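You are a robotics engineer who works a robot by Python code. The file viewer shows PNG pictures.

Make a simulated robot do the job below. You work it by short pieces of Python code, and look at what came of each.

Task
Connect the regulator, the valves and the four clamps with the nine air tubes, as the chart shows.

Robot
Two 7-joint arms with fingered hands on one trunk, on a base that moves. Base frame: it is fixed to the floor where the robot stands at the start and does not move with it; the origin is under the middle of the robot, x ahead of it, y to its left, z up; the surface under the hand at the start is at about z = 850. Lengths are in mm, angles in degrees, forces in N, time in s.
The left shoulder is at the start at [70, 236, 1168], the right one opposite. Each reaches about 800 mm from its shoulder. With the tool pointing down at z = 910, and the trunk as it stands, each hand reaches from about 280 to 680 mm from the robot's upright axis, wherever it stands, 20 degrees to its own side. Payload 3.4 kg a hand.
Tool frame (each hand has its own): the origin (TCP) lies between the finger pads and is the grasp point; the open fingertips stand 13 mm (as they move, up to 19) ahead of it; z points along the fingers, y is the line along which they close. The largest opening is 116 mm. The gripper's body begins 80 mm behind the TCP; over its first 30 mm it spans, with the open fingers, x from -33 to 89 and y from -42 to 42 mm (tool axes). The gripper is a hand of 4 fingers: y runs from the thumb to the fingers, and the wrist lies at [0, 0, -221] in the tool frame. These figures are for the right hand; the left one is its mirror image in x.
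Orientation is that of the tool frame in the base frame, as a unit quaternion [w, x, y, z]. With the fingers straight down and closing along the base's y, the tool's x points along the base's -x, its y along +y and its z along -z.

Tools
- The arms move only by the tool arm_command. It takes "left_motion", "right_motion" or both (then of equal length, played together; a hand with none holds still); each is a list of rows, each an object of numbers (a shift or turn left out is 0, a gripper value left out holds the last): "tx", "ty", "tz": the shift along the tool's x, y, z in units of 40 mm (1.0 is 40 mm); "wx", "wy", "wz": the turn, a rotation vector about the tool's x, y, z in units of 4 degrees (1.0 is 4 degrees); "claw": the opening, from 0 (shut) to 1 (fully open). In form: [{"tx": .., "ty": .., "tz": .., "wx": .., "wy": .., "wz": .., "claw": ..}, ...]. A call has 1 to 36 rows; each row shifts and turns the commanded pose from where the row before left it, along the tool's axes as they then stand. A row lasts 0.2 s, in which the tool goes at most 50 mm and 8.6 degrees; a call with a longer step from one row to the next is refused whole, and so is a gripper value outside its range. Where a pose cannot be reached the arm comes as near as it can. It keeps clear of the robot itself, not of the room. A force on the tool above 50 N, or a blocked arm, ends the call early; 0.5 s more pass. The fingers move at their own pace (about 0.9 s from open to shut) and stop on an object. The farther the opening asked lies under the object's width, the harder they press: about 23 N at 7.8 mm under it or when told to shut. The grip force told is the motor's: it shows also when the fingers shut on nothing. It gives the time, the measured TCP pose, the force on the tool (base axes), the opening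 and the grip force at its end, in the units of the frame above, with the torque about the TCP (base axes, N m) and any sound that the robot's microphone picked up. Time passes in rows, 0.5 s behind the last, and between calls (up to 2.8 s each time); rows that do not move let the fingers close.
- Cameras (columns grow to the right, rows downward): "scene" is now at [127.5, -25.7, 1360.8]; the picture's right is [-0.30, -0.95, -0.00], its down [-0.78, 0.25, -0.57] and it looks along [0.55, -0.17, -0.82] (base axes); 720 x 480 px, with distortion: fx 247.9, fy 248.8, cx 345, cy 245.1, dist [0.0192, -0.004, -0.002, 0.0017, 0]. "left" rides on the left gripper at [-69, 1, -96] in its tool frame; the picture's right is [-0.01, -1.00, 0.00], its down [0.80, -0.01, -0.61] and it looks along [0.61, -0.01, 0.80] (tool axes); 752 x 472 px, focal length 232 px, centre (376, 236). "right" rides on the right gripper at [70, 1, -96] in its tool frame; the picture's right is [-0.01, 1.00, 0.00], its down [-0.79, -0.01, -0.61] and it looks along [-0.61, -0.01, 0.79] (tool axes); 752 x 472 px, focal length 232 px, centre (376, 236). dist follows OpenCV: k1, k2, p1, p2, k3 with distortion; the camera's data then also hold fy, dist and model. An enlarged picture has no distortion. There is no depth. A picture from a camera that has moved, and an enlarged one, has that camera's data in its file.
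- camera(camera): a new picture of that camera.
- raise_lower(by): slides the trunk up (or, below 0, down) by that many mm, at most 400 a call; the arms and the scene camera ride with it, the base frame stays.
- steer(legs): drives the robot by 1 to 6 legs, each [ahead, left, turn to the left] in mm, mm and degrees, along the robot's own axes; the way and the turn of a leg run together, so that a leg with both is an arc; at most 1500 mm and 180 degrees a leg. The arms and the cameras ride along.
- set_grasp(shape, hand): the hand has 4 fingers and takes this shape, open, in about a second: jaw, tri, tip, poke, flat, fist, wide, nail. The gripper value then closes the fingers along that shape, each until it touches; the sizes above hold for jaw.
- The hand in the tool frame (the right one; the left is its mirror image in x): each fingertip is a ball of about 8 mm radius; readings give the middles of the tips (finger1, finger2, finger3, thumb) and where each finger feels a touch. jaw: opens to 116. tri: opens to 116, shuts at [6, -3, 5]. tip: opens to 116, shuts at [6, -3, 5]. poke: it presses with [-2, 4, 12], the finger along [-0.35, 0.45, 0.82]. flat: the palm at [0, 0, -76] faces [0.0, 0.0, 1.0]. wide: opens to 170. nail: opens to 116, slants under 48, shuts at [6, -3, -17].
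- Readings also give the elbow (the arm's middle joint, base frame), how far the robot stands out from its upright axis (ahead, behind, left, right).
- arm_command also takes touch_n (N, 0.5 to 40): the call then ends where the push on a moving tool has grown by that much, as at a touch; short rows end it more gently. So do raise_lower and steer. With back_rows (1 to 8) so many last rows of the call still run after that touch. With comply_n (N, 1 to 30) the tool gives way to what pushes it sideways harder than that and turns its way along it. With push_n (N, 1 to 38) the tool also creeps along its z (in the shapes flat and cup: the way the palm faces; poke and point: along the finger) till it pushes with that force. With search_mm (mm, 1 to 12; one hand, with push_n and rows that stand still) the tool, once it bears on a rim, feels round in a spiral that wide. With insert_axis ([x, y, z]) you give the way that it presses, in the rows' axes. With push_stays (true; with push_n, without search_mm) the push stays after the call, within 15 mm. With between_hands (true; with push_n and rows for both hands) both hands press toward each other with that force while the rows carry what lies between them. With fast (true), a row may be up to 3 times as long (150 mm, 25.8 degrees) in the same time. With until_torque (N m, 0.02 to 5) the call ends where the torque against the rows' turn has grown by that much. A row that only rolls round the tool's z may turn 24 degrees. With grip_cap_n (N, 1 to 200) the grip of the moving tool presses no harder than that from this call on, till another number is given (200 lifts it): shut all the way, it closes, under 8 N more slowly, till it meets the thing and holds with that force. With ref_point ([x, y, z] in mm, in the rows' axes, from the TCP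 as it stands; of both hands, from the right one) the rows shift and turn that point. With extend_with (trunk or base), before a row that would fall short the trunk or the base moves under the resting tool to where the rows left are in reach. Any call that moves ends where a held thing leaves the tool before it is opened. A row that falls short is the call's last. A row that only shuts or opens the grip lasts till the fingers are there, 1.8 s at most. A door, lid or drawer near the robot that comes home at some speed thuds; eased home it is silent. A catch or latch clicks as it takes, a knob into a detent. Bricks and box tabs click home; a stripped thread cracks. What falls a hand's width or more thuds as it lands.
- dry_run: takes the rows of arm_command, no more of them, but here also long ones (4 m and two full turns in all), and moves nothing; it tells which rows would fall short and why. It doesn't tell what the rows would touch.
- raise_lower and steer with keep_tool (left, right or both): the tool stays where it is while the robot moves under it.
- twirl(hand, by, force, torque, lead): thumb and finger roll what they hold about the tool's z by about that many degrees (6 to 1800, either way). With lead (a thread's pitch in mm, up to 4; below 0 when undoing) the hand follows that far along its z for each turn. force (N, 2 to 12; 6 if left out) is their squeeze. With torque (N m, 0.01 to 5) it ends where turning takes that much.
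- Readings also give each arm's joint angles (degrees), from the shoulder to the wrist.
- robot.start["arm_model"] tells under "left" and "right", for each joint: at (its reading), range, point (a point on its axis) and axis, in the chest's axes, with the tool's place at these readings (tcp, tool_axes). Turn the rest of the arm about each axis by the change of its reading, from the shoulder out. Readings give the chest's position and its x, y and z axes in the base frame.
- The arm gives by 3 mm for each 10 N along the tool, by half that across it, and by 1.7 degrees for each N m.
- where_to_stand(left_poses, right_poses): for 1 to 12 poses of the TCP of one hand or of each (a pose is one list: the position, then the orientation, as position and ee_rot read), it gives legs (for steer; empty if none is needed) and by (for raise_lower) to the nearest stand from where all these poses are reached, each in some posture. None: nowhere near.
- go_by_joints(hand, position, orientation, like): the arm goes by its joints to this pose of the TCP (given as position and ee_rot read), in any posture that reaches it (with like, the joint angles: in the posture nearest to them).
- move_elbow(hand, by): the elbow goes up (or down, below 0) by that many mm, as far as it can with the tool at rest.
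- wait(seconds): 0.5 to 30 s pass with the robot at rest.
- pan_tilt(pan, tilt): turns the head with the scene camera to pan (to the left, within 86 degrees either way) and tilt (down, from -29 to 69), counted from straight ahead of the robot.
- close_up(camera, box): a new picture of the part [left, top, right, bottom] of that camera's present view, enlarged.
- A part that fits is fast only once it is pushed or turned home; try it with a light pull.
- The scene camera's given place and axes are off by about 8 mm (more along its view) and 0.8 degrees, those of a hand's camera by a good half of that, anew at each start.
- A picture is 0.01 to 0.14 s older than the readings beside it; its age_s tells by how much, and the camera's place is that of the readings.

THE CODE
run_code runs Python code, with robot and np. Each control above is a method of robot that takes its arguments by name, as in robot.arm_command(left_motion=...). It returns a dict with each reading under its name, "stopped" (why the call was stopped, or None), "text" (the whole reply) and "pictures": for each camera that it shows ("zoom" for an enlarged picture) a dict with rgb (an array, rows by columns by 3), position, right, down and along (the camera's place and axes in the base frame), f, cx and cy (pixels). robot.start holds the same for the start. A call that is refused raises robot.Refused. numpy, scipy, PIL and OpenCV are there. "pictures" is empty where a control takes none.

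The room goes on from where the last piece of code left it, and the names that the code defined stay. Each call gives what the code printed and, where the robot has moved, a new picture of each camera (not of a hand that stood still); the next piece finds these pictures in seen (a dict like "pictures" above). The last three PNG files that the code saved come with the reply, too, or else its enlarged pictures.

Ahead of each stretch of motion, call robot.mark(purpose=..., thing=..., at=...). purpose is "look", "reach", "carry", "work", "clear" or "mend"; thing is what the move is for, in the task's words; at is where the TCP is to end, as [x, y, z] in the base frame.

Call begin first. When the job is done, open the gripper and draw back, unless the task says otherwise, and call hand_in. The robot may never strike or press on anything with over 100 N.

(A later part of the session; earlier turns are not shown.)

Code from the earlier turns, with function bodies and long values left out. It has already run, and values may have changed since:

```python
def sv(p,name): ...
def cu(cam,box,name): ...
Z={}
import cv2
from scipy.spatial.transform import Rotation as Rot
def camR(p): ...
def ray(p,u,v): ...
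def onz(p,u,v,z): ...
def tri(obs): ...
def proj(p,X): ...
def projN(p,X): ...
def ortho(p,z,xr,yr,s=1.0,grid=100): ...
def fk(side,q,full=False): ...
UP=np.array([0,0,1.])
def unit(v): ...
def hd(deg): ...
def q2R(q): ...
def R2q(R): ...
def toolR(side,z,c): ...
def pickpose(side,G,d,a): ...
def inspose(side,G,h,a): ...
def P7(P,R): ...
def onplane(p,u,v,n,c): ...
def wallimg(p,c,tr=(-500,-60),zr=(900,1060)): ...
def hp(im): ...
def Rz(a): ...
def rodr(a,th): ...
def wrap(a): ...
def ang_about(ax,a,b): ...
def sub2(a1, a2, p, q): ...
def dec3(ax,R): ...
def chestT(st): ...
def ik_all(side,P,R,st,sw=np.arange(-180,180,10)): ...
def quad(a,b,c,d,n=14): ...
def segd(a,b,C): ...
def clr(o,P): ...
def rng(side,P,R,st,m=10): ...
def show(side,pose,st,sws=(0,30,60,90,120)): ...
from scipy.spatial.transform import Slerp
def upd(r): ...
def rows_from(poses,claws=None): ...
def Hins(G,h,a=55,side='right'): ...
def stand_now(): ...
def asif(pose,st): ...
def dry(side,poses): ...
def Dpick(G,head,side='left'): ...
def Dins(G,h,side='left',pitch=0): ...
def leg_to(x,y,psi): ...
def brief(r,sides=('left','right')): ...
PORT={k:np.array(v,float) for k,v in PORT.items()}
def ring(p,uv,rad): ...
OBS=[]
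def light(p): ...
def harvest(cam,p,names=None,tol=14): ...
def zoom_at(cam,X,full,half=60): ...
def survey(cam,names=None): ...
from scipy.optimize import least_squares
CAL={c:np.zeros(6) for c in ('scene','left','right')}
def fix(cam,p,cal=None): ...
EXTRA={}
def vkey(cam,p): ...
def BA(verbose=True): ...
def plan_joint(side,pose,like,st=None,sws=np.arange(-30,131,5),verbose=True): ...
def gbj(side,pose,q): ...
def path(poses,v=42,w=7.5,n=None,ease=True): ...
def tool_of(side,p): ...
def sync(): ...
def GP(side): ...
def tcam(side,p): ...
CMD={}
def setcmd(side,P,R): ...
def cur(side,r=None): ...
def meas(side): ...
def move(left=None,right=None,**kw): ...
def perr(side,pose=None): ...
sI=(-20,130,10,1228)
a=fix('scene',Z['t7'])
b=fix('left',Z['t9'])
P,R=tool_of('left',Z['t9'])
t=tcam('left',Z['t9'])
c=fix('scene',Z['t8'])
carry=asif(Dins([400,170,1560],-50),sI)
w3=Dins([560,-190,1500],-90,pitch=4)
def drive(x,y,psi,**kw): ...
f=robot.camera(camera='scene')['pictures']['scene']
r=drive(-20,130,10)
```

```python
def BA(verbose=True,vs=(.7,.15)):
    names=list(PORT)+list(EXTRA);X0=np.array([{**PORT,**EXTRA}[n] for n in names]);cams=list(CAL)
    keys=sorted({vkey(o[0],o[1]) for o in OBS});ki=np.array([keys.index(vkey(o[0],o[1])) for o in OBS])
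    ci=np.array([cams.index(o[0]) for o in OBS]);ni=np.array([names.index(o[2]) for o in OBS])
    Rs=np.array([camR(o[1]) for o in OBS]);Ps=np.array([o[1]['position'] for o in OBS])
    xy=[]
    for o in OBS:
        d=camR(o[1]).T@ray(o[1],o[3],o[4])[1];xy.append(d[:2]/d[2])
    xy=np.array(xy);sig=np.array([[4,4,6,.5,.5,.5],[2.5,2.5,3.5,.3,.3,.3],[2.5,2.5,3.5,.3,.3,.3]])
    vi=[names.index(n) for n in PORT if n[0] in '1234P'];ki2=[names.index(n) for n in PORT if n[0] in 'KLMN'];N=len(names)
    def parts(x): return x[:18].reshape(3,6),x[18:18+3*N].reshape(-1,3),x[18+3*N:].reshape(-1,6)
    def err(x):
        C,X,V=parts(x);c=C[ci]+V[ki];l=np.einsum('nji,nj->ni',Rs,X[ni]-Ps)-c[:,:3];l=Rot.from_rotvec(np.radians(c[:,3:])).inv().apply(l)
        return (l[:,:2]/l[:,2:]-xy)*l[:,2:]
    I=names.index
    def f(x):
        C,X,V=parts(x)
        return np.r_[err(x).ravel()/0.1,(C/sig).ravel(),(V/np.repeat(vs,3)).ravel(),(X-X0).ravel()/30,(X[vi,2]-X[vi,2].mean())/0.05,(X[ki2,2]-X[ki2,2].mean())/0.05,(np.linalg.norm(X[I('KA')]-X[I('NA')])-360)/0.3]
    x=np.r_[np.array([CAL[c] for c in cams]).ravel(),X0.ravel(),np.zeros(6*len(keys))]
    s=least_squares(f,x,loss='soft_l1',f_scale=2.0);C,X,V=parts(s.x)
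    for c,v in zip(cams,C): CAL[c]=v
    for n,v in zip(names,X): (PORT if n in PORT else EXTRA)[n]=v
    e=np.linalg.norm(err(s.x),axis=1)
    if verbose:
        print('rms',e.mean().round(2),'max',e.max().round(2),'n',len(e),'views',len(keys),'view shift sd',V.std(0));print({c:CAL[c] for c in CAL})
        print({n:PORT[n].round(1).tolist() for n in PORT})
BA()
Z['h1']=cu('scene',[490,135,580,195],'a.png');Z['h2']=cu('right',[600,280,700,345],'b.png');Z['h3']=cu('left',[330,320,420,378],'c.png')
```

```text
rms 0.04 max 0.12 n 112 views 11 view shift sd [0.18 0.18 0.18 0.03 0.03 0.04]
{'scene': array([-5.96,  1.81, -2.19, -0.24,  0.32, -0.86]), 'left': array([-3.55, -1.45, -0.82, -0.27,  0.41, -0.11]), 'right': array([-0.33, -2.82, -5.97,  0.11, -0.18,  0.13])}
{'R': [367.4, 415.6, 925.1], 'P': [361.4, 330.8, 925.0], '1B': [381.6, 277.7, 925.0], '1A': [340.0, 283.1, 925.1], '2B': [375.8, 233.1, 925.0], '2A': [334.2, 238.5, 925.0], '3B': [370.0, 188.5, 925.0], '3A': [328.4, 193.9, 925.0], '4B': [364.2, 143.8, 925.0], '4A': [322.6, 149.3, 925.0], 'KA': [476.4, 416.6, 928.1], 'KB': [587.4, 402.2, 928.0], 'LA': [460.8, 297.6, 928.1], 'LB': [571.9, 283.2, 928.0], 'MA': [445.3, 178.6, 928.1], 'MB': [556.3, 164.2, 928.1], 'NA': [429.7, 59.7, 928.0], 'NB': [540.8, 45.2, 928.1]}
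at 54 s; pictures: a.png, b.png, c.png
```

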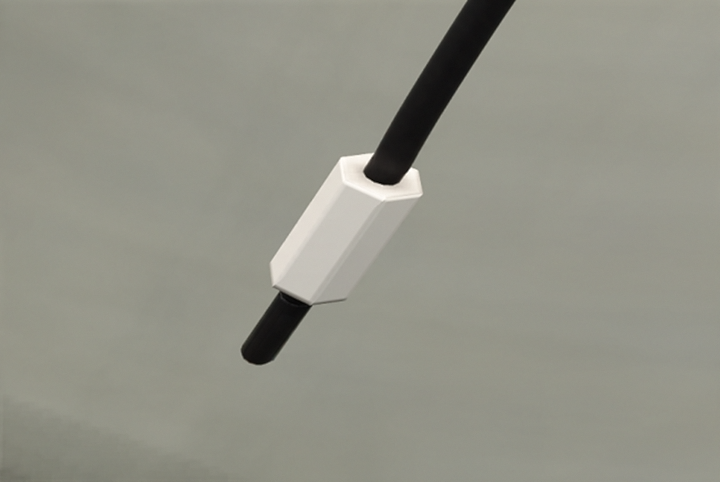

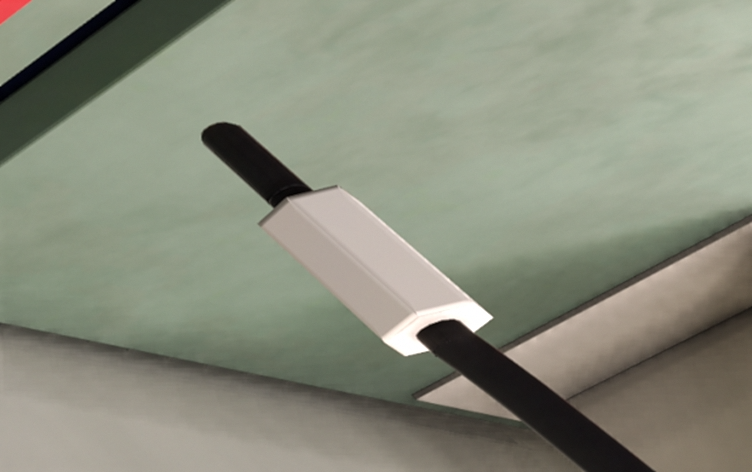

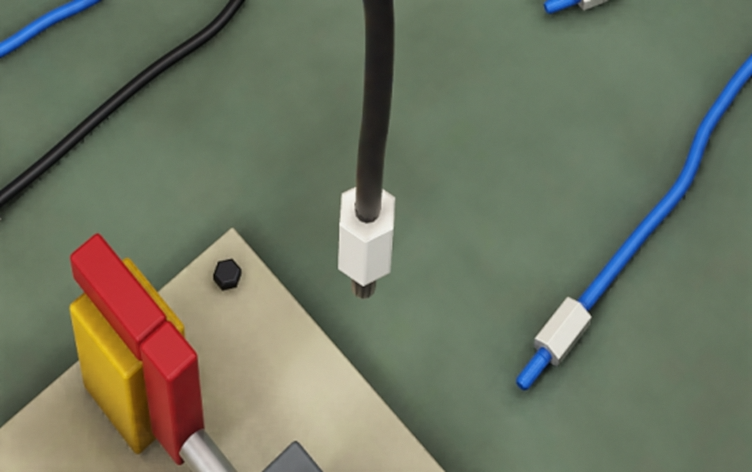

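```python
a,b,c=fix('scene',Z['h1']),fix('right',Z['h2']),fix('left',Z['h3'])
rear,e1=tri([(a,381.5,176.5),(b,438,328),(c,368,208)]);tip,e2=tri([(a,258,351),(b,220,135),(c,364,287)])
ax=unit(tip-rear);print(rear,e1,tip,e2,ax,np.linalg.norm(tip-rear))
for uv in [(342,158),(418,168),(422,196),(384,200),(343,184)]:
    v=onplane(a,*uv,ax,ax@rear)-rear;print(np.degrees(np.arctan2(v[1],v[0])).round(),np.linalg.norm(v).round(1))
```

```text
[ 488.83   64.94 1229.18] [0.66, 0.46, 0.5] [ 489.79   64.96 1191.58] [0.39, 0.41, 0.17] [ 0.03  0.   -1.  ] 37.617921779518056
76.0 6.6
-54.0 6.8
-126.0 7.6
-178.0 8.5
137.0 8.9
at 54 s; pictures: none, as the robot has not moved
```

```python
AH=48
def Hpose(G,h,a=AH,d=-UP):
    """right hand, thumb-side pair on the sleeve, tip direction d"""
    d=unit(d);n=unit(hd(h)-d*(hd(h)@d));s,c=np.sin(np.radians(a)),np.cos(np.radians(a));R=toolR('right',s*d+c*n,c*d-s*n);return np.array(G,float)-R@np.array([19.,0,5]),R
def back(pose,dz,dx=0): return pose[0]-pose[1][:,2]*dz+pose[1][:,0]*dx,pose[1]
g=Hpose(rear+7*ax,10,d=ax);pre=(g[0]-60*hd(10)+[0,0,10],g[1])
show('right',pre,stand_now(),(20,40,60,80))
q1=plan_joint('right',pre,np.array([70,25,-30,110,65,-100,-85]));print(q1)
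```

```text
80 [  96.   47.  -56.  130.   74. -109.  -17.] E [ 318. -238. 1268.] clr 124
    80 [  96.   47.  -56.  130. -106.  109.  163.] E [ 318. -238. 1268.] clr 124
0.0 [ 376. -273. 1280.] W [ 375. -273. 1501.] E [ 114. -334. 1358.] off 4 clr 204 170
0.12 [ 382. -278. 1242.] W [ 377. -286. 1463.] E [ 118. -351. 1316.] off 35 clr 166 131
0.25 [ 397. -264. 1209.] W [ 386. -278. 1429.] E [ 135. -359. 1276.] off 69 clr 131 96
0.38 [ 417. -233. 1186.] W [ 396. -248. 1406.] E [ 161. -357. 1243.] off 92 clr 109 79
0.5 [ 438. -187. 1176.] W [ 401. -203. 1394.] E [ 195. -345. 1220.] off 102 clr 114 103
0.62 [ 455. -131. 1180.] W [ 396. -146. 1393.] E [ 233. -325. 1209.] off 97 clr 139 155
0.75 [ 463.  -70. 1197.] W [ 376.  -84. 1400.] E [ 270. -298. 1211.] off 77 clr 111 218
0.88 [ 459.   -6. 1221.] W [ 340.  -23. 1408.] E [ 302. -265. 1225.] off 44 clr 99 285
1.0 [ 440.   56. 1249.] W [ 290.   31. 1410.] E [ 327. -227. 1251.] off 0 clr 108 351
[  90.71   44.02  -50.65  129.99   70.51 -113.09  -18.65]
at 54 s; pictures: none, as the robot has not moved
```

```python
CMD['left']=Dins([400,170,1560],-50.1)
print(CMD['left'][0],meas('left')[0])
CMD['left']=(0.5*(CMD['left'][0]+meas('left')[0]),CMD['left'][1])
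P,R=cur('left');robot.mark(purpose="carry",thing="first black air tube",at=(P+[0,0,-110]).round().tolist())
r=move(left=[(P+[0,0,-110],R)],v=30);brief(r,['left'])
rear=rear+[0,0,-110]
g=Hpose(rear+7*ax,10,d=ax);pre=(g[0]-60*hd(10)+[0,0,10],g[1])
show('right',pre,stand_now(),(20,40,60,80))
q1=plan_joint('right',pre,np.array([60,45,-30,125,55,-105,-30]));print(q1)
```

```text
[ 411.1   156.73 1579.  ] [ 412.6  154.1 1579.9]
t 55.8 stopped: None | base [-20.5, 129.1, 9.9] chest z 1225.8
  left [412.5, 155.2, 1466.8] F [0.1, 0.0, -0.1] w 1.3 gf 4.8 q [ 90.  30. -40. 115.  70. -55. 122.] E [ 232.  534. 1247.]
  > left_touch: [-, [18.6, 4.8, -14.4], [18.1, -5.3, -15.5], -]
  > left joints allow a turn about the tool's z of: [300.0, -80.0]
    60 [  58.   41.  -42.  141.   45. -115.  -25.] E [ 309. -221. 1128.] clr 49
    60 [  58.   41.  -42.  141. -135.  115.  155.] E [ 309. -221. 1128.] clr 49
    80 [  80.   53.  -63.  141.   57. -101.  -13.] E [ 304. -260. 1209.] clr 88
    80 [  80.   53.  -63.  141. -123.  101.  167.] E [ 304. -260. 1209.] clr 88
0.0 [ 376. -271. 1280.] W [ 375. -272. 1501.] E [ 113. -331. 1357.] off 4 clr 204 170
0.12 [ 384. -282. 1226.] W [ 388. -276. 1447.] E [ 123. -348. 1316.] off 50 clr 149 115
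0.25 [ 398. -273. 1177.] W [ 401. -260. 1398.] E [ 139. -356. 1276.] off 93 clr 99 65
0.38 [ 415. -246. 1137.] W [ 410. -225. 1357.] E [ 161. -355. 1238.] off 121 clr 61 30
0.5 [ 434. -204. 1109.] W [ 411. -177. 1327.] E [ 188. -346. 1205.] off 132 clr 59 65
0.62 [ 450. -149. 1095.] W [ 400. -121. 1309.] E [ 219. -328. 1179.] off 126 clr 95 124
0.75 [ 460.  -84. 1097.] W [ 377.  -63. 1301.] E [ 250. -302. 1160.] off 101 clr 103 188
0.88 [ 458.  -14. 1112.] W [ 339.  -11. 1299.] E [ 282. -270. 1150.] off 58 clr 74 256
1.0 [ 440.   56. 1139.] W [ 290.   31. 1300.] E [ 310. -233. 1147.] off 0 clr 54 325
[  62.21   44.83  -46.04  141.33   48.36 -111.39  -21.18]
at 56 s; pictures: scene, left
```

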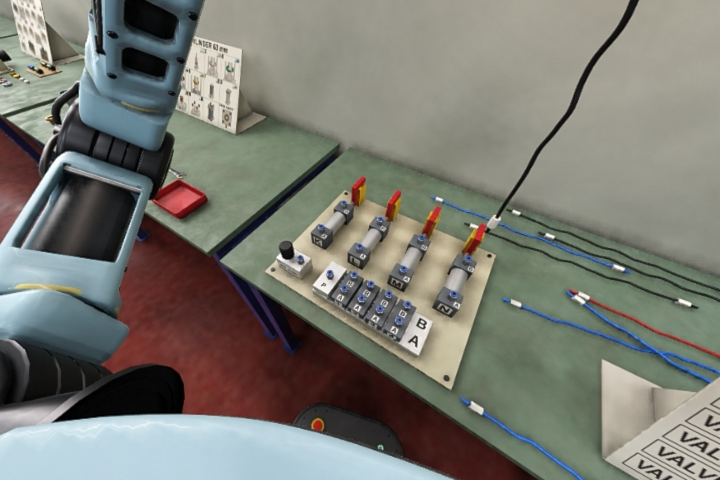

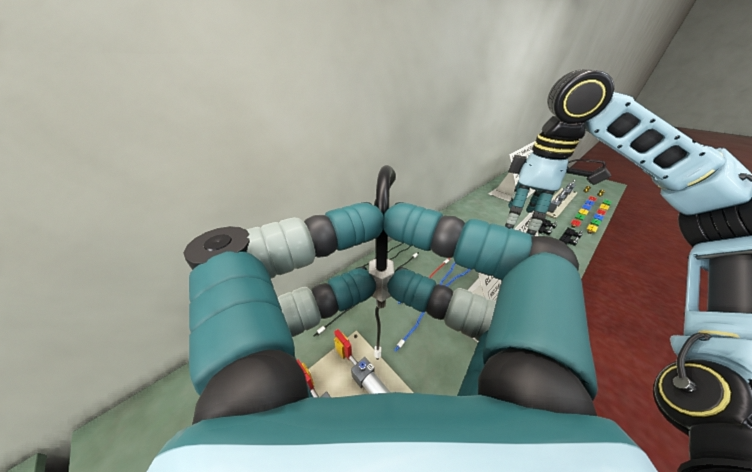

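```python
xl=Dins([400,225,1470],-10)
move(left=[xl],dryonly=True)
Gh=np.array([400,225,1470])+138*hd(-10)+[0,0,-338]
g=Hpose(Gh,50);pre=(g[0]-50*hd(50)+[0,0,60],g[1])
show('right',pre,stand_now(),(20,40,60,80));show('right',g,stand_now(),(20,40,60,80))
q1=plan_joint('right',pre,np.array([70,25,-35,105,60,-95,-70]));print(q1)
CMD['right']=meas('right')
move(right=[(np.array([420,-80,1260.]),Slerp([0,1],Rot.from_matrix([cur('right')[1],g[1]]))(0.5).as_matrix()),pre],dryonly=True)
```

```text
7 rows; every row is in reach
left fingertips at the last pose, as now bent (base frame): [[403.0, 232.0, 1508.0], [402.0, 235.0, 1470.0], [398.0, 214.0, 1470.0], [400.0, 217.0, 1508.0]]
    20 [  58.    5.  -19.  107.   40. -114.  -84.] E [ 333.  -61. 1104.] clr 154
    20 [  58.    5.  -19.  107. -140.  114.   96.] E [ 333.  -61. 1104.] clr 154
    40 [  65.   20.  -31.  107.   56. -103.  -73.] E [ 346. -125. 1139.] clr 99
    40 [  65.   20.  -31.  107. -124.  103.  107.] E [ 346. -125. 1139.] clr 99
    60 [ 77.  33. -48. 107.  70. -89. -66.] E [ 347. -178. 1192.] clr 77
    60 [  77.   33.  -48.  107. -110.   89.  114.] E [ 347. -178. 1192.] clr 77
    80 [ 95.  42. -69. 107.  82. -74. -62.] E [ 333. -212. 1257.] clr 114
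    80 [ 95.  42. -69. 107. -98.  74. 118.] E [ 333. -212. 1257.] clr 114
    20 [  52.    2.  -23.  100.   33. -103.  -88.] E [ 317.  -50. 1079.] clr 162
    20 [  52.    2.  -23.  100. -147.  103.   92.] E [ 317.  -50. 1079.] clr 162
    40 [ 60.  16. -37. 100.  48. -93. -77.] E [ 338. -107. 1114.] clr 111
    40 [  60.   16.  -37.  100. -132.   93.  103.] E [ 338. -107. 1114.] clr 111
    60 [ 72.  28. -53. 100.  62. -81. -69.] E [ 349. -153. 1166.] clr 83
    60 [  72.   28.  -53.  100. -118.   81.  111.] E [ 349. -153. 1166.] clr 83
    80 [ 89.  35. -74. 100.  74. -67. -63.] E [ 348. -180. 1231.] clr 100
    80 [  89.   35.  -74.  100. -106.   68.  117.] E [ 348. -180. 1231.] clr 100
0.0 [ 376. -271. 1280.] W [ 375. -272. 1501.] E [ 113. -331. 1357.] off 4 clr 204 170
0.12 [ 399. -281. 1233.] W [ 389. -300. 1453.] E [ 127. -351. 1305.] off 49 clr 154 119
0.25 [ 428. -267. 1188.] W [ 410. -302. 1405.] E [ 151. -357. 1255.] off 97 clr 107 73
0.38 [ 462. -230. 1151.] W [ 435. -279. 1366.] E [ 182. -348. 1210.] off 134 clr 76 69
0.5 [ 495. -173. 1129.] W [ 459. -234. 1339.] E [ 219. -326. 1174.] off 152 clr 86 123
0.62 [ 523.  -99. 1125.] W [ 474. -171. 1328.] E [ 258. -293. 1150.] off 150 clr 79 198
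0.75 [ 538.  -14. 1138.] W [ 474.  -97. 1333.] E [ 295. -248. 1138.] off 123 clr 59 282
0.88 [ 536.   78. 1167.] W [ 456.  -19. 1349.] E [ 326. -197. 1139.] off 73 clr 54 369
1.0 [ 511.  171. 1208.] W [ 416.   58. 1373.] E [ 348. -140. 1151.] off 0 clr 89 458
[ 67.62  23.29 -35.01 107.5   59.77 -99.32 -70.99]
13 rows; every row is in reach
right fingertips at the last pose, as now bent (base frame): [[450.0, 206.0, 1191.0], [468.0, 228.0, 1216.0], [569.0, 144.0, 1216.0], [551.0, 122.0, 1191.0]]
at 56 s; pictures: scene
```

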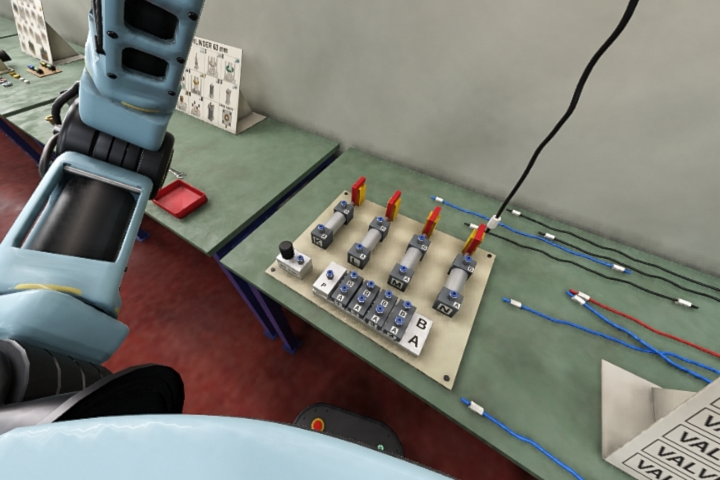

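```python
mid=(np.array([420,-80,1260.]),Slerp([0,1],Rot.from_matrix([cur('right')[1],g[1]]))(0.5).as_matrix())
move(right=[mid,pre,g,Hpose(PORT['LB']+[0,0,60],55),Hpose(PORT['LB']+[0,0,15],55)],dryonly=True)
move(left=[xl,Dins([330,270,1200],-8),Dins(PORT['1B']+[0,0,60],-8),Dins(PORT['1B']+[0,0,15],-8)],dryonly=True)
```

```text
20 rows; right hand would fall short: row 15, 16, 17, 18, 19, 20 (row 15: joint 1, 2 at its end (1 is at the shoulder); short by 26.0 mm and 1.0 degrees; another posture of the arm reaches the last pose; with extend_with the robot looks for a place from which the rows are in reach)
right fingertips at the last pose, as now bent (base frame): [[514.0, 322.0, 942.0], [530.0, 345.0, 967.0], [638.0, 270.0, 967.0], [622.0, 247.0, 942.0]]
20 rows; left hand would fall short: row 9, 10, 11, 12, 13, 14, 15, 16, 17, 18, 19, 20 (row 9: joint 4 at its end (1 is at the shoulder); short by 9.0 mm and 0.0 degrees; another posture of the arm reaches the last pose; with extend_with the robot looks for a place from which the rows are in reach)
left fingertips at the last pose, as now bent (base frame): [[384.0, 285.0, 978.0], [383.0, 288.0, 940.0], [379.0, 266.0, 940.0], [381.0, 270.0, 978.0]]
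at 56 s; pictures: scene
```

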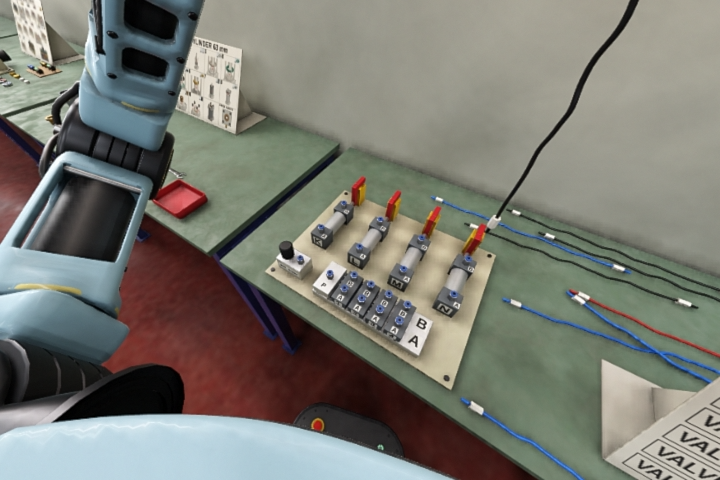

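```python
pre=(g[0]-70*hd(50)+[0,0,120],g[1])
q1=plan_joint('right',pre,np.array([85,35,-55,107,75,-95,-62]));print(q1)
move(left=[xl,Dins([470,240,1220],-8),Dins([420,265,1060],-8),Dins(PORT['1B']+[0,0,50],-8),Dins(PORT['1B']+[0,0,15],-8)],dryonly=True)
robot.mark(purpose="carry",thing="first black air tube",at=xl[0].round().tolist())
r=upd(robot.set_grasp(shape="tip",hand="right"))
r=move(left=[xl],right=[cur('right')],rclaw=32,v=30,w=6);brief(r)
```

```text
0.0 [ 376. -271. 1280.] W [ 375. -272. 1501.] E [ 113. -331. 1357.] off 4 clr 204 170
0.12 [ 396. -279. 1242.] W [ 381. -303. 1462.] E [ 122. -350. 1309.] off 40 clr 164 129
0.25 [ 425. -263. 1208.] W [ 398. -309. 1423.] E [ 143. -357. 1264.] off 81 clr 127 94
0.38 [ 459. -226. 1184.] W [ 422. -290. 1393.] E [ 174. -352. 1227.] off 113 clr 104 90
0.5 [ 492. -170. 1175.] W [ 445. -248. 1377.] E [ 212. -334. 1200.] off 129 clr 114 136
0.62 [ 518.  -99. 1182.] W [ 461. -188. 1376.] E [ 254. -306. 1187.] off 127 clr 112 207
0.75 [ 530.  -17. 1203.] W [ 462. -116. 1389.] E [ 293. -270. 1188.] off 104 clr 83 288
0.88 [ 525.   69. 1234.] W [ 443.  -37. 1411.] E [ 326. -226. 1203.] off 61 clr 73 373
1.0 [ 498.  156. 1268.] W [ 403.   42. 1433.] E [ 349. -178. 1229.] off 0 clr 100 457
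[ 85.62  32.73 -45.56 104.54  76.62 -94.26 -65.56]
20 rows; every row is in reach
left fingertips at the last pose, as now bent (base frame): [[384.0, 285.0, 978.0], [383.0, 288.0, 940.0], [379.0, 266.0, 940.0], [382.0, 270.0, 978.0]]
t 59.5 stopped: None | base [-20.5, 129.1, 9.9] chest z 1229.0
  left [417.0, 220.9, 1488.6] F [0.3, 0.4, -0.5] w 1.3 gf 4.6 q [108.  27. -50. 120.  43. -90. 151.] E [ 224.  519. 1323.]
  right [375.5, -274.3, 1277.4] F [0.0, 0.8, 0.4] w 30.5 gf 0.1 q [  20.  116.    8.   95.  120. -116.  -81.] E [ 112. -334. 1359.]
  > left_touch: [-, [18.1, 5.3, -16.2], [18.2, -4.9, -16.2], -]
  > left joints allow a turn about the tool's z of: [350.0, -70.0]
  > right joints allow a turn about the tool's z of: [270.0, -90.0]
at 60 s; pictures: scene, right, left
```

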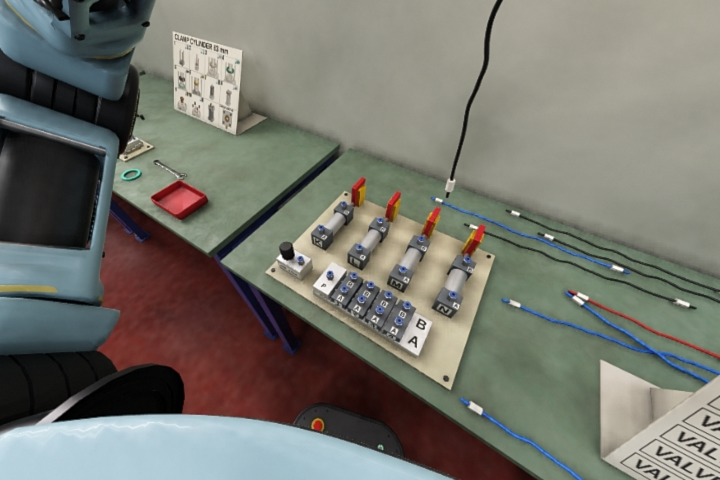

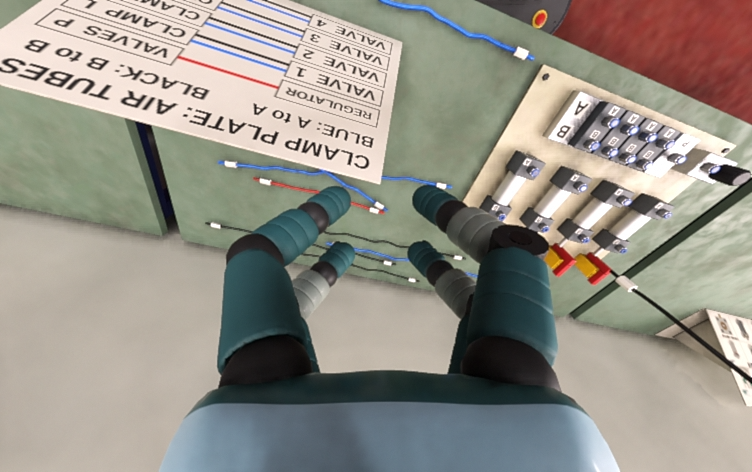

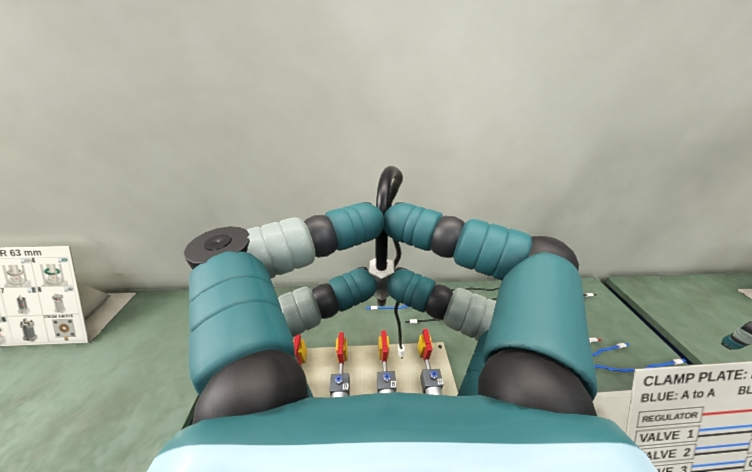

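```python
def blob(p,uv=None,thr=None):
    im=p['rgb'].astype('f4');g=im.min(2);sat=(im.max(2)-g)/(im.max(2)+1)
    m=((g>(thr or 150))&(sat<0.2)).astype('u1');m=cv2.morphologyEx(m,cv2.MORPH_OPEN,np.ones((3,3)))
    n,lab,stt,cen=cv2.connectedComponentsWithStats(m);uv=np.array(uv if uv is not None else [im.shape[1]/2,im.shape[0]/2])
    c=[i for i in range(1,n) if stt[i,4]>150];i=min(c,key=lambda i:np.linalg.norm(cen[i]-uv))
    h=cv2.convexHull(np.argwhere(lab==i)[:,::-1].astype('i4'));M=cv2.moments(h);return M['m10']/M['m00'],M['m01']/M['m00']
Z['h1']=cu('scene',[405,155,495,215],'a.png');Z['h2']=cu('right',[576,252,676,317],'b.png');Z['h3']=cu('left',[296,180,456,380],'c.png')
```

```text
at 63 s; pictures: a.png, b.png, c.png
```

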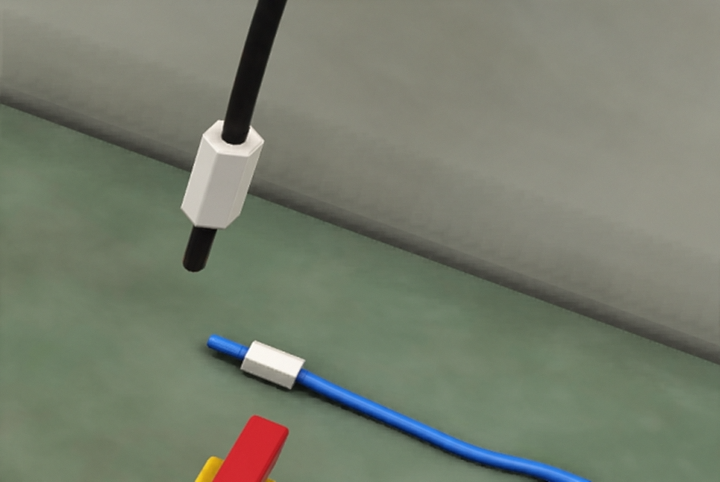

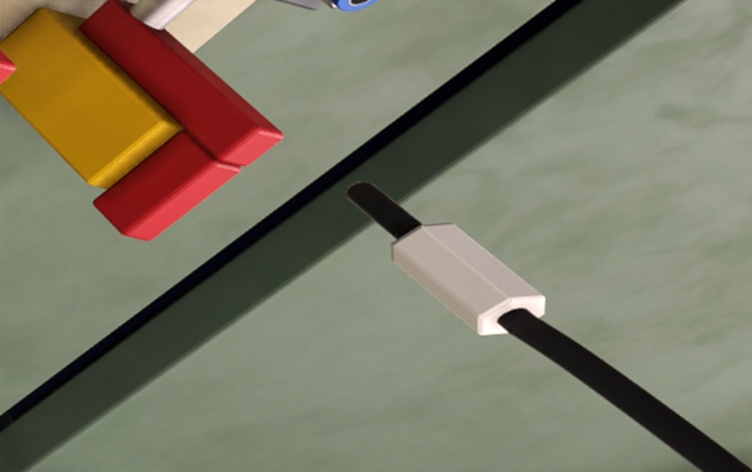

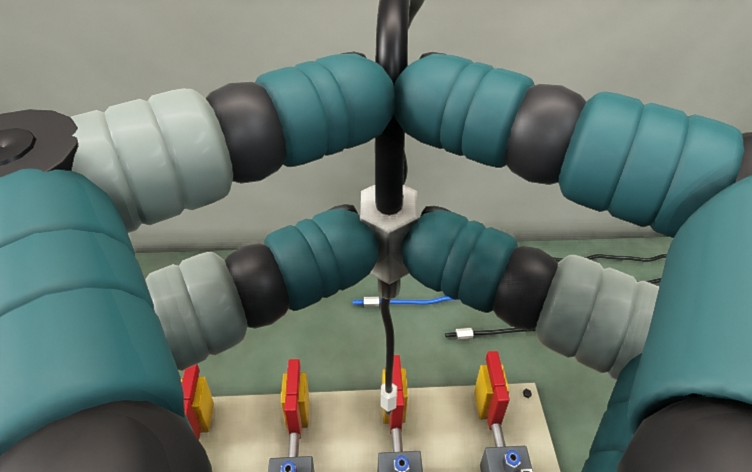

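```python
a,b=fix('scene',Z['h1']),fix('right',Z['h2'])
rear,e1=tri([(a,233,138),(b,511,316)]);tip,e2=tri([(a,194,263),(b,358,190)])
ax=unit(tip-rear);print(rear,e1,tip,e2,ax,np.linalg.norm(tip-rear))
g=Hpose(rear+7*ax,50,d=ax);pre=(g[0]-75*hd(50)+[0,0,110],g[1])
q1=plan_joint('right',pre,np.array([85,35,-55,107,75,-95,-62]),verbose=False);print(q1)
robot.mark(purpose="reach",thing="free end of the first black air tube",at=g[0].round().tolist())
r=gbj('right',pre,q1);CMD['right']=pre;brief(r);perr('right')
```

```text
[ 532.02  188.59 1137.33] [0.14, 0.14] [ 532.91  187.49 1099.58] [0.07, 0.07] [ 0.02 -0.03 -1.  ] 37.77217764468083
[ 82.47  35.89 -44.19 109.79  75.72 -95.08 -65.79]
t 65.5 stopped: None | base [-20.5, 129.1, 9.9] chest z 1228.1
  left [418.0, 222.6, 1488.4] F [0.2, -0.4, -0.6] w 1.3 gf 5.4 q [108.  27. -50. 119.  43. -90. 151.] E [ 221.  516. 1324.]
  right [490.1, 140.4, 1257.0] F [0.3, -0.4, 0.8] w 30.6 gf 0.1 q [102.  45. -67. 110.  88. -80. -63.] E [ 320. -230. 1279.]
  > left_touch: [-, [17.5, 4.9, -15.9], [18.0, -5.5, -16.2], -]
  err right [-0.4  0.7  0.3] [0.2 0.1 0.1]
at 66 s; pictures: scene, right, left
```

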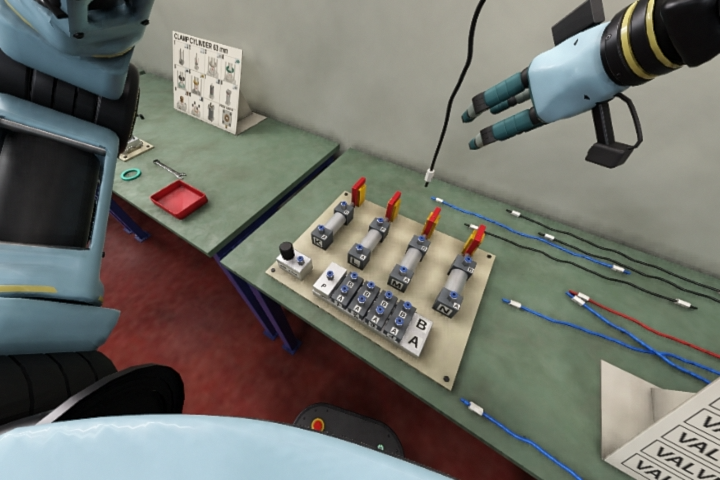

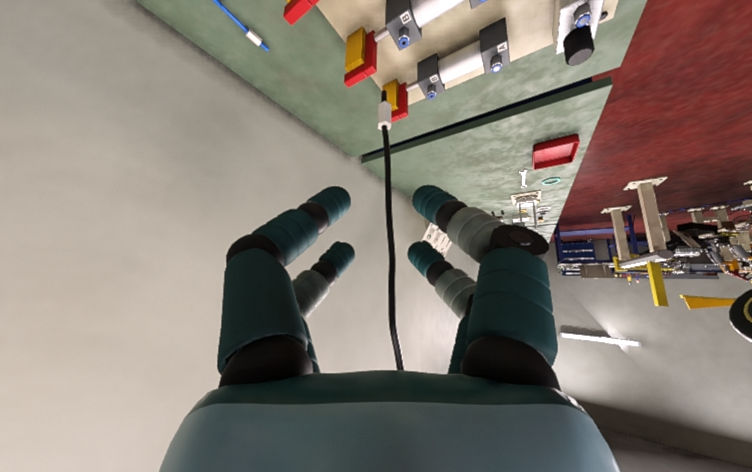

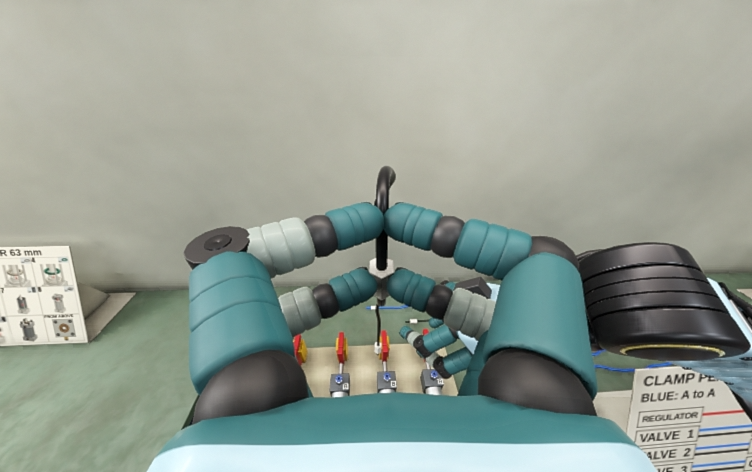

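```python
Z['h1']=cu('scene',[385,147,475,207],'a.png');Z['h2']=cu('right',[335,80,435,145],'b.png')
a,b=fix('scene',Z['h1']),fix('right',Z['h2'])
ua,ub=blob(a),blob(b);print(ua,ub,tri([(a,*ua),(b,*ub)]),(rear+11*ax))
print(survey('right'))
sv(Z['h1'],'a.png');sv(Z['h2'],'b.png')
```

```text
(353.5489305771299, 215.56812841040346) (371.5571723148646, 265.29212838443607) (array([ 534.55,  196.54, 1126.88]), [1.41, 1.41]) [ 532.28  188.27 1126.34]
['KB', 'LB', 'R']
at 66 s; pictures: a.png, b.png
```

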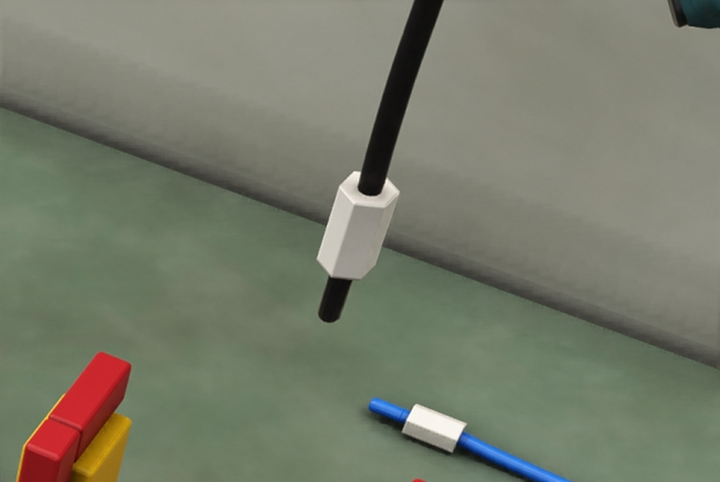

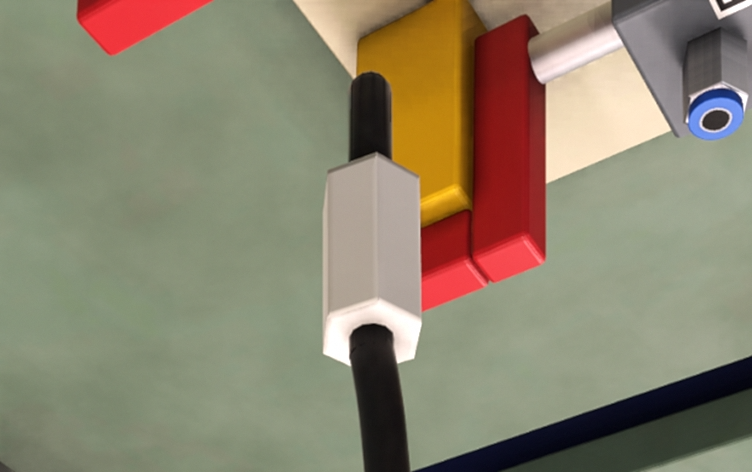

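```python
BA()
for i in range(2):
    r=upd(robot.wait(seconds=0.5))
    Z['h1']=cu('scene',[385,147,475,207],'a.png');Z['h2']=cu('right',[335,80,435,145],'b.png')
    a,b=fix('scene',Z['h1']),fix('right',Z['h2'])
    ua,ub=blob(a),blob(b);print(r['time'],ua,ub,tri([(a,*ua),(b,*ub)]))
```

```text
rms 0.04 max 0.13 n 115 views 12 view shift sd [0.18 0.27 0.2  0.04 0.02 0.03]
{'scene': array([-6.08,  1.51, -2.63, -0.24,  0.32, -0.87]), 'left': array([-3.68, -1.16, -1.26, -0.27,  0.42, -0.12]), 'right': array([-0.44, -1.96, -6.77,  0.09, -0.19,  0.11])}
{'R': [367.4, 415.8, 925.5], 'P': [361.4, 330.9, 925.5], '1B': [381.6, 277.8, 925.5], '1A': [340.0, 283.3, 925.5], '2B': [375.9, 233.2, 925.5], '2A': [334.2, 238.6, 925.4], '3B': [370.0, 188.6, 925.5], '3A': [328.4, 194.0, 925.5], '4B': [364.2, 143.9, 925.5], '4A': [322.6, 149.4, 925.5], 'KA': [476.4, 416.7, 928.5], 'KB': [587.5, 402.3, 928.5], 'LA': [460.8, 297.7, 928.5], 'LB': [571.9, 283.3, 928.5], 'MA': [445.3, 178.7, 928.5], 'MB': [556.4, 164.3, 928.5], 'NA': [429.8, 59.8, 928.5], 'NB': [540.9, 45.3, 928.5]}
66.1 (352.9867888597953, 215.03161945568513) (372.23462499187485, 270.9781040198345) (array([ 534.6 ,  197.12, 1127.76]), [1.2, 1.2])
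66.6 (350.8079116321729, 214.49595246640345) (392.0393826045831, 218.16969775140802) (array([ 531.24,  196.21, 1126.36]), [4.51, 4.51])
at 67 s; pictures: scene, left, a.png, b.png
```

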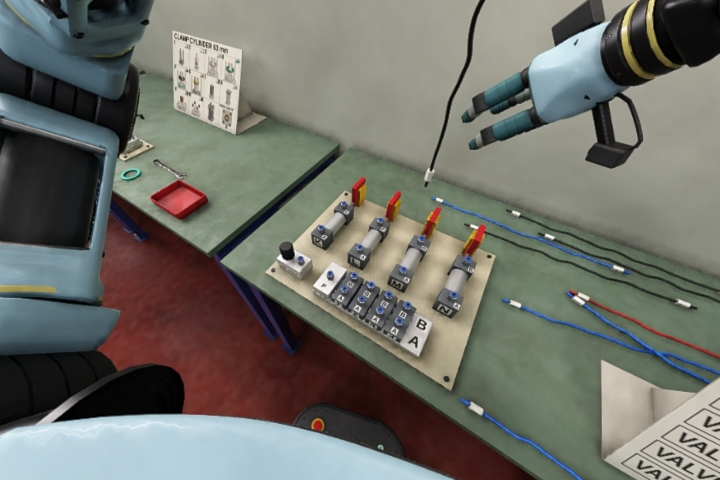

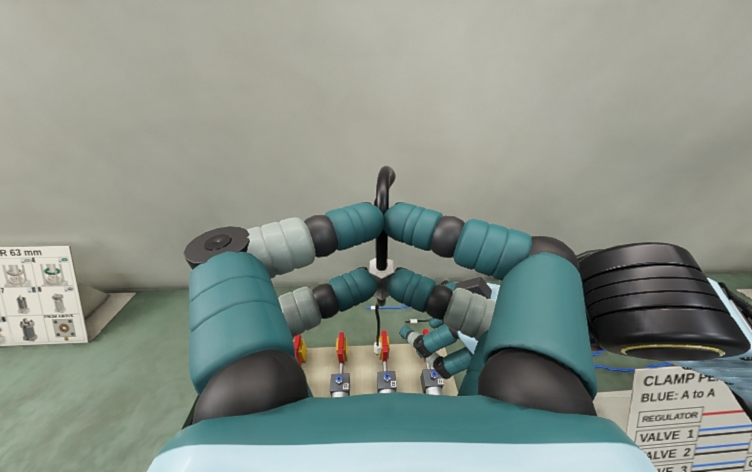

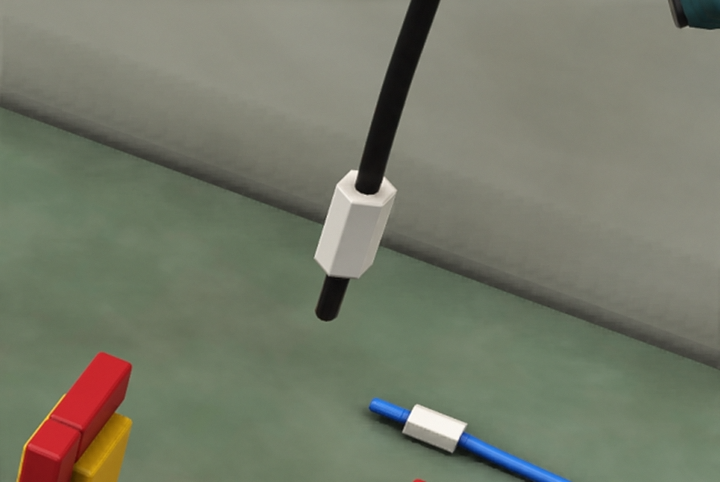

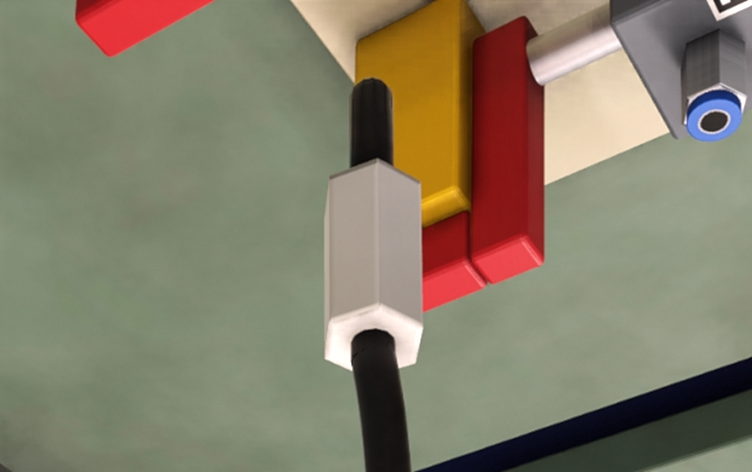

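```python
rear,e1=tri([(a,368,189),(b,374,338)]);tip,e2=tri([(a,326,312),(b,371,92)])
ax=unit(tip-rear);print(rear,e1,tip,e2,ax,np.linalg.norm(tip-rear))
g=Hpose(rear+8*ax,50,d=unit(ax-UP))
r=move(right=[(g[0]-45*hd(50)+[0,0,30],g[1]),g],v=30);brief(r,['right']);perr('right')
fs=robot.camera(camera='scene')['pictures']['scene']
Z['h1']=zoom_at('scene',rear,fs,45);sv(Z['h1'],'a.png');Z['h2']=cu('right',[316,130,446,260],'b.png')
```

```text
[ 533.02  196.1  1137.74] [0.19, 0.19] [ 534.63  196.17 1099.81] [0.38, 0.38] [ 0.04  0.   -1.  ] 37.96429056810601
t 68.9 stopped: None | base [-20.5, 129.1, 9.9] chest z 1225.8
  right [540.1, 204.1, 1146.2] F [0.3, 0.2, 0.4] w 30.6 gf 0.2 q [ 92.  36. -77. 103.  74. -66. -61.] E [ 345. -189. 1237.]
  > left_touch: [-, [17.9, 5.3, -15.6], [17.5, -5.3, -15.8], -]
  > right joints allow a turn about the tool's z of: [270.0, -110.0]
  err right [ 0.2 -0.3 -0.1] [-0.   0.1  0.1]
at 69 s; pictures: scene, right, left, a.png, b.png
```

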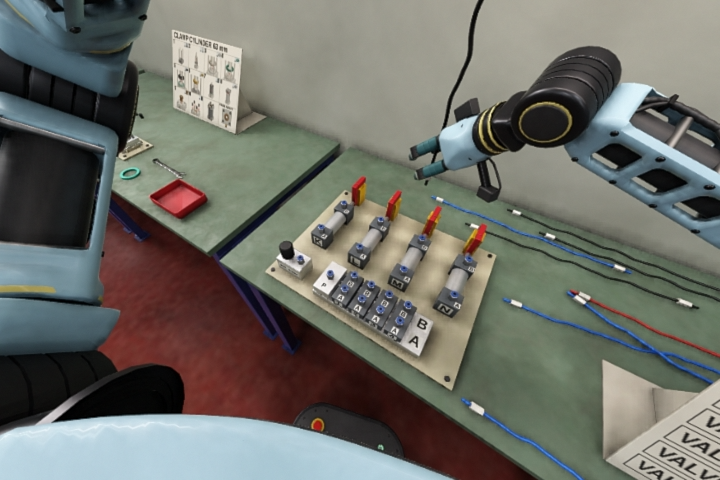

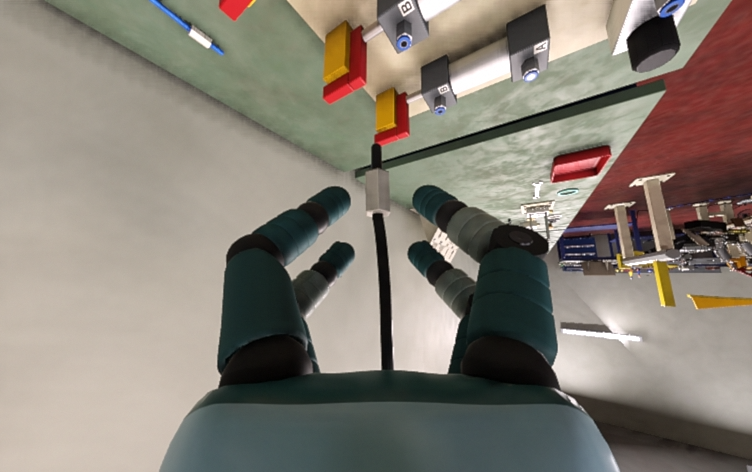

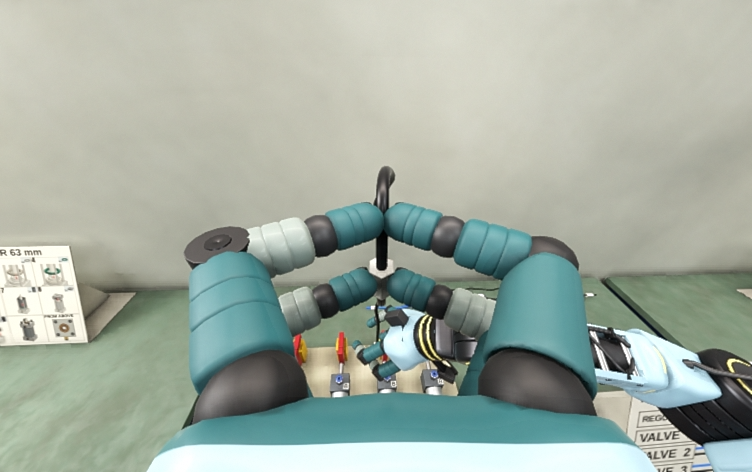

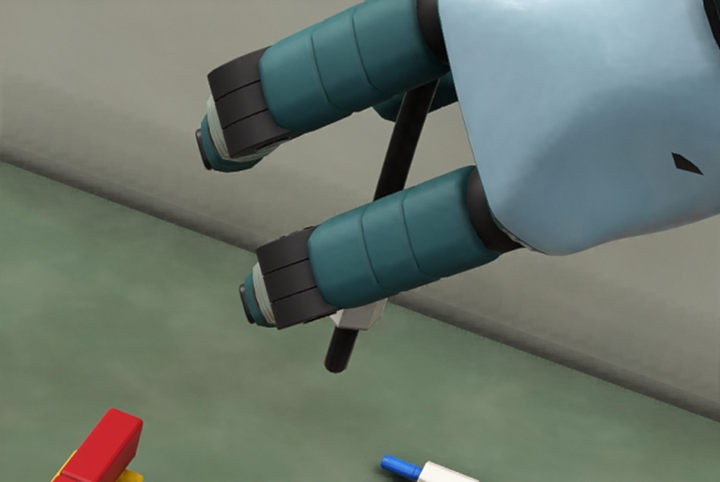

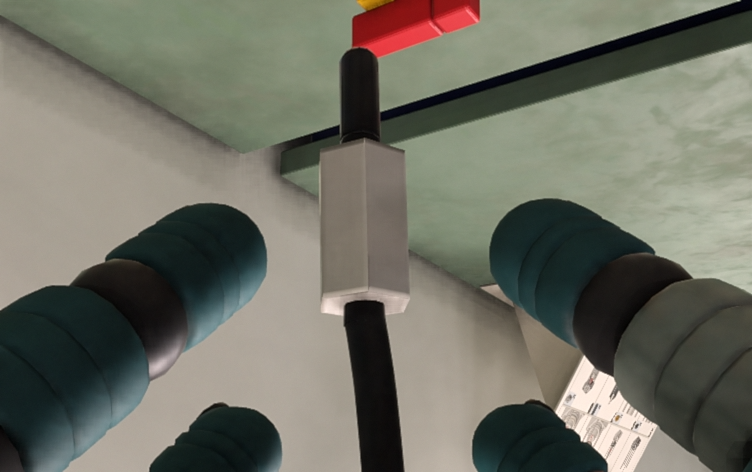

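```python
a,b=fix('scene',Z['h1']),fix('right',Z['h2']);P,R=tool_of('right',Z['h2'])
tip,e=tri([(a,335,365),(b,359,57)]);print(tip,e,'tool',R.T@(tip-P))
t=tcam('right',Z['h2'])
for X in ([19,23.3,5],[19,-23.3,5],[-19,23.3,5],[-19,-23.3,5]): print(X,proj(t,X))
dT=np.array([np.cos(np.radians(AH)),0,np.sin(np.radians(AH))]);nT=np.array([-dT[2],0,dT[0]]);G0=np.array([19,0,5.])
for off in (-2,0,2,4):
    q=[onplane(t,*uv,nT,nT@G0+off) for uv in ((365,302),(359,57))];print(off,(q[0]-G0)@dT,(q[1]-G0)@dT,q[0][1],q[1][1])
print('tip along, ahead',(R.T@(tip-P)-G0)@dT,(R.T@(tip-P)-G0)@nT)
```

```text
[ 534.88  197.36 1100.17] [0.21, 0.21] tool [38.93 -0.03 28.68]
[19, 23.3, 5] [528.32 250.63]
[19, -23.3, 5] [195.37 254.37]
[-19, 23.3, 5] [503.27 453.44]
[-19, -23.3, 5] [224.79 456.04]
-2 -7.771943871431829 28.806818099579036 0.40193797323778346 -0.09735737911848186
0 -7.187112295107803 30.054900684622755 0.40550917504127937 -0.10283946748270095
2 -6.602280718783775 31.30298326966648 0.4090803768447753 -0.1083215558469201
4 -6.017449142459742 32.551065854710195 0.41265157864827123 -0.11380364421113925
tip along, ahead 30.936577123200227 1.038070684589477
at 69 s; pictures: none, as the robot has not moved
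```

```python
P,R=cur('right');t2=(P+R@(np.array([0,-2.0,0])+1.0*nT),R)
r=move(right=[t2],hold=1);r=upd(robot.arm_command(right_motion=[{"claw":0.0},{"tz":0}]));brief(r);print(r['right_fingertips'])
fs=robot.camera(camera='scene')['pictures']['scene']
Z['h1']=zoom_at('scene',rear,fs,45);sv(Z['h1'],'a.png');Z['h2']=cu('right',[316,130,446,260],'b.png')
```

```text
t 71.2 stopped: None | base [-20.5, 129.1, 9.9] chest z 1225.8
  left [417.7, 223.5, 1488.6] F [0.6, 0.5, -1.2] w 1.3 gf 5.1 q [108.  27. -50. 119.  43. -90. 150.] E [ 218.  516. 1321.]
  right [542.1, 203.5, 1145.7] F [-0.4, 0.0, 0.0] w 4.7 gf 23.2 q [ 92.  36. -77. 103.  74. -66. -62.] E [ 344. -191. 1237.]
  > left_touch: [-, [17.4, 4.6, -16.5], [18.2, -4.9, -15.5], -]
  > right_touch: [[17.5, 6.6, 4.7], -, -, [19.6, -4.7, 3.3]]
  > right joints allow a turn about the tool's z of: [270.0, -110.0]
[[19.3, 12.5, 5.4], [-19.2, 4.4, 4.2], [-18.9, -4.3, 3.6], [19.2, -9.5, 3.0]]
at 71 s; pictures: scene, right, a.png, b.png
```

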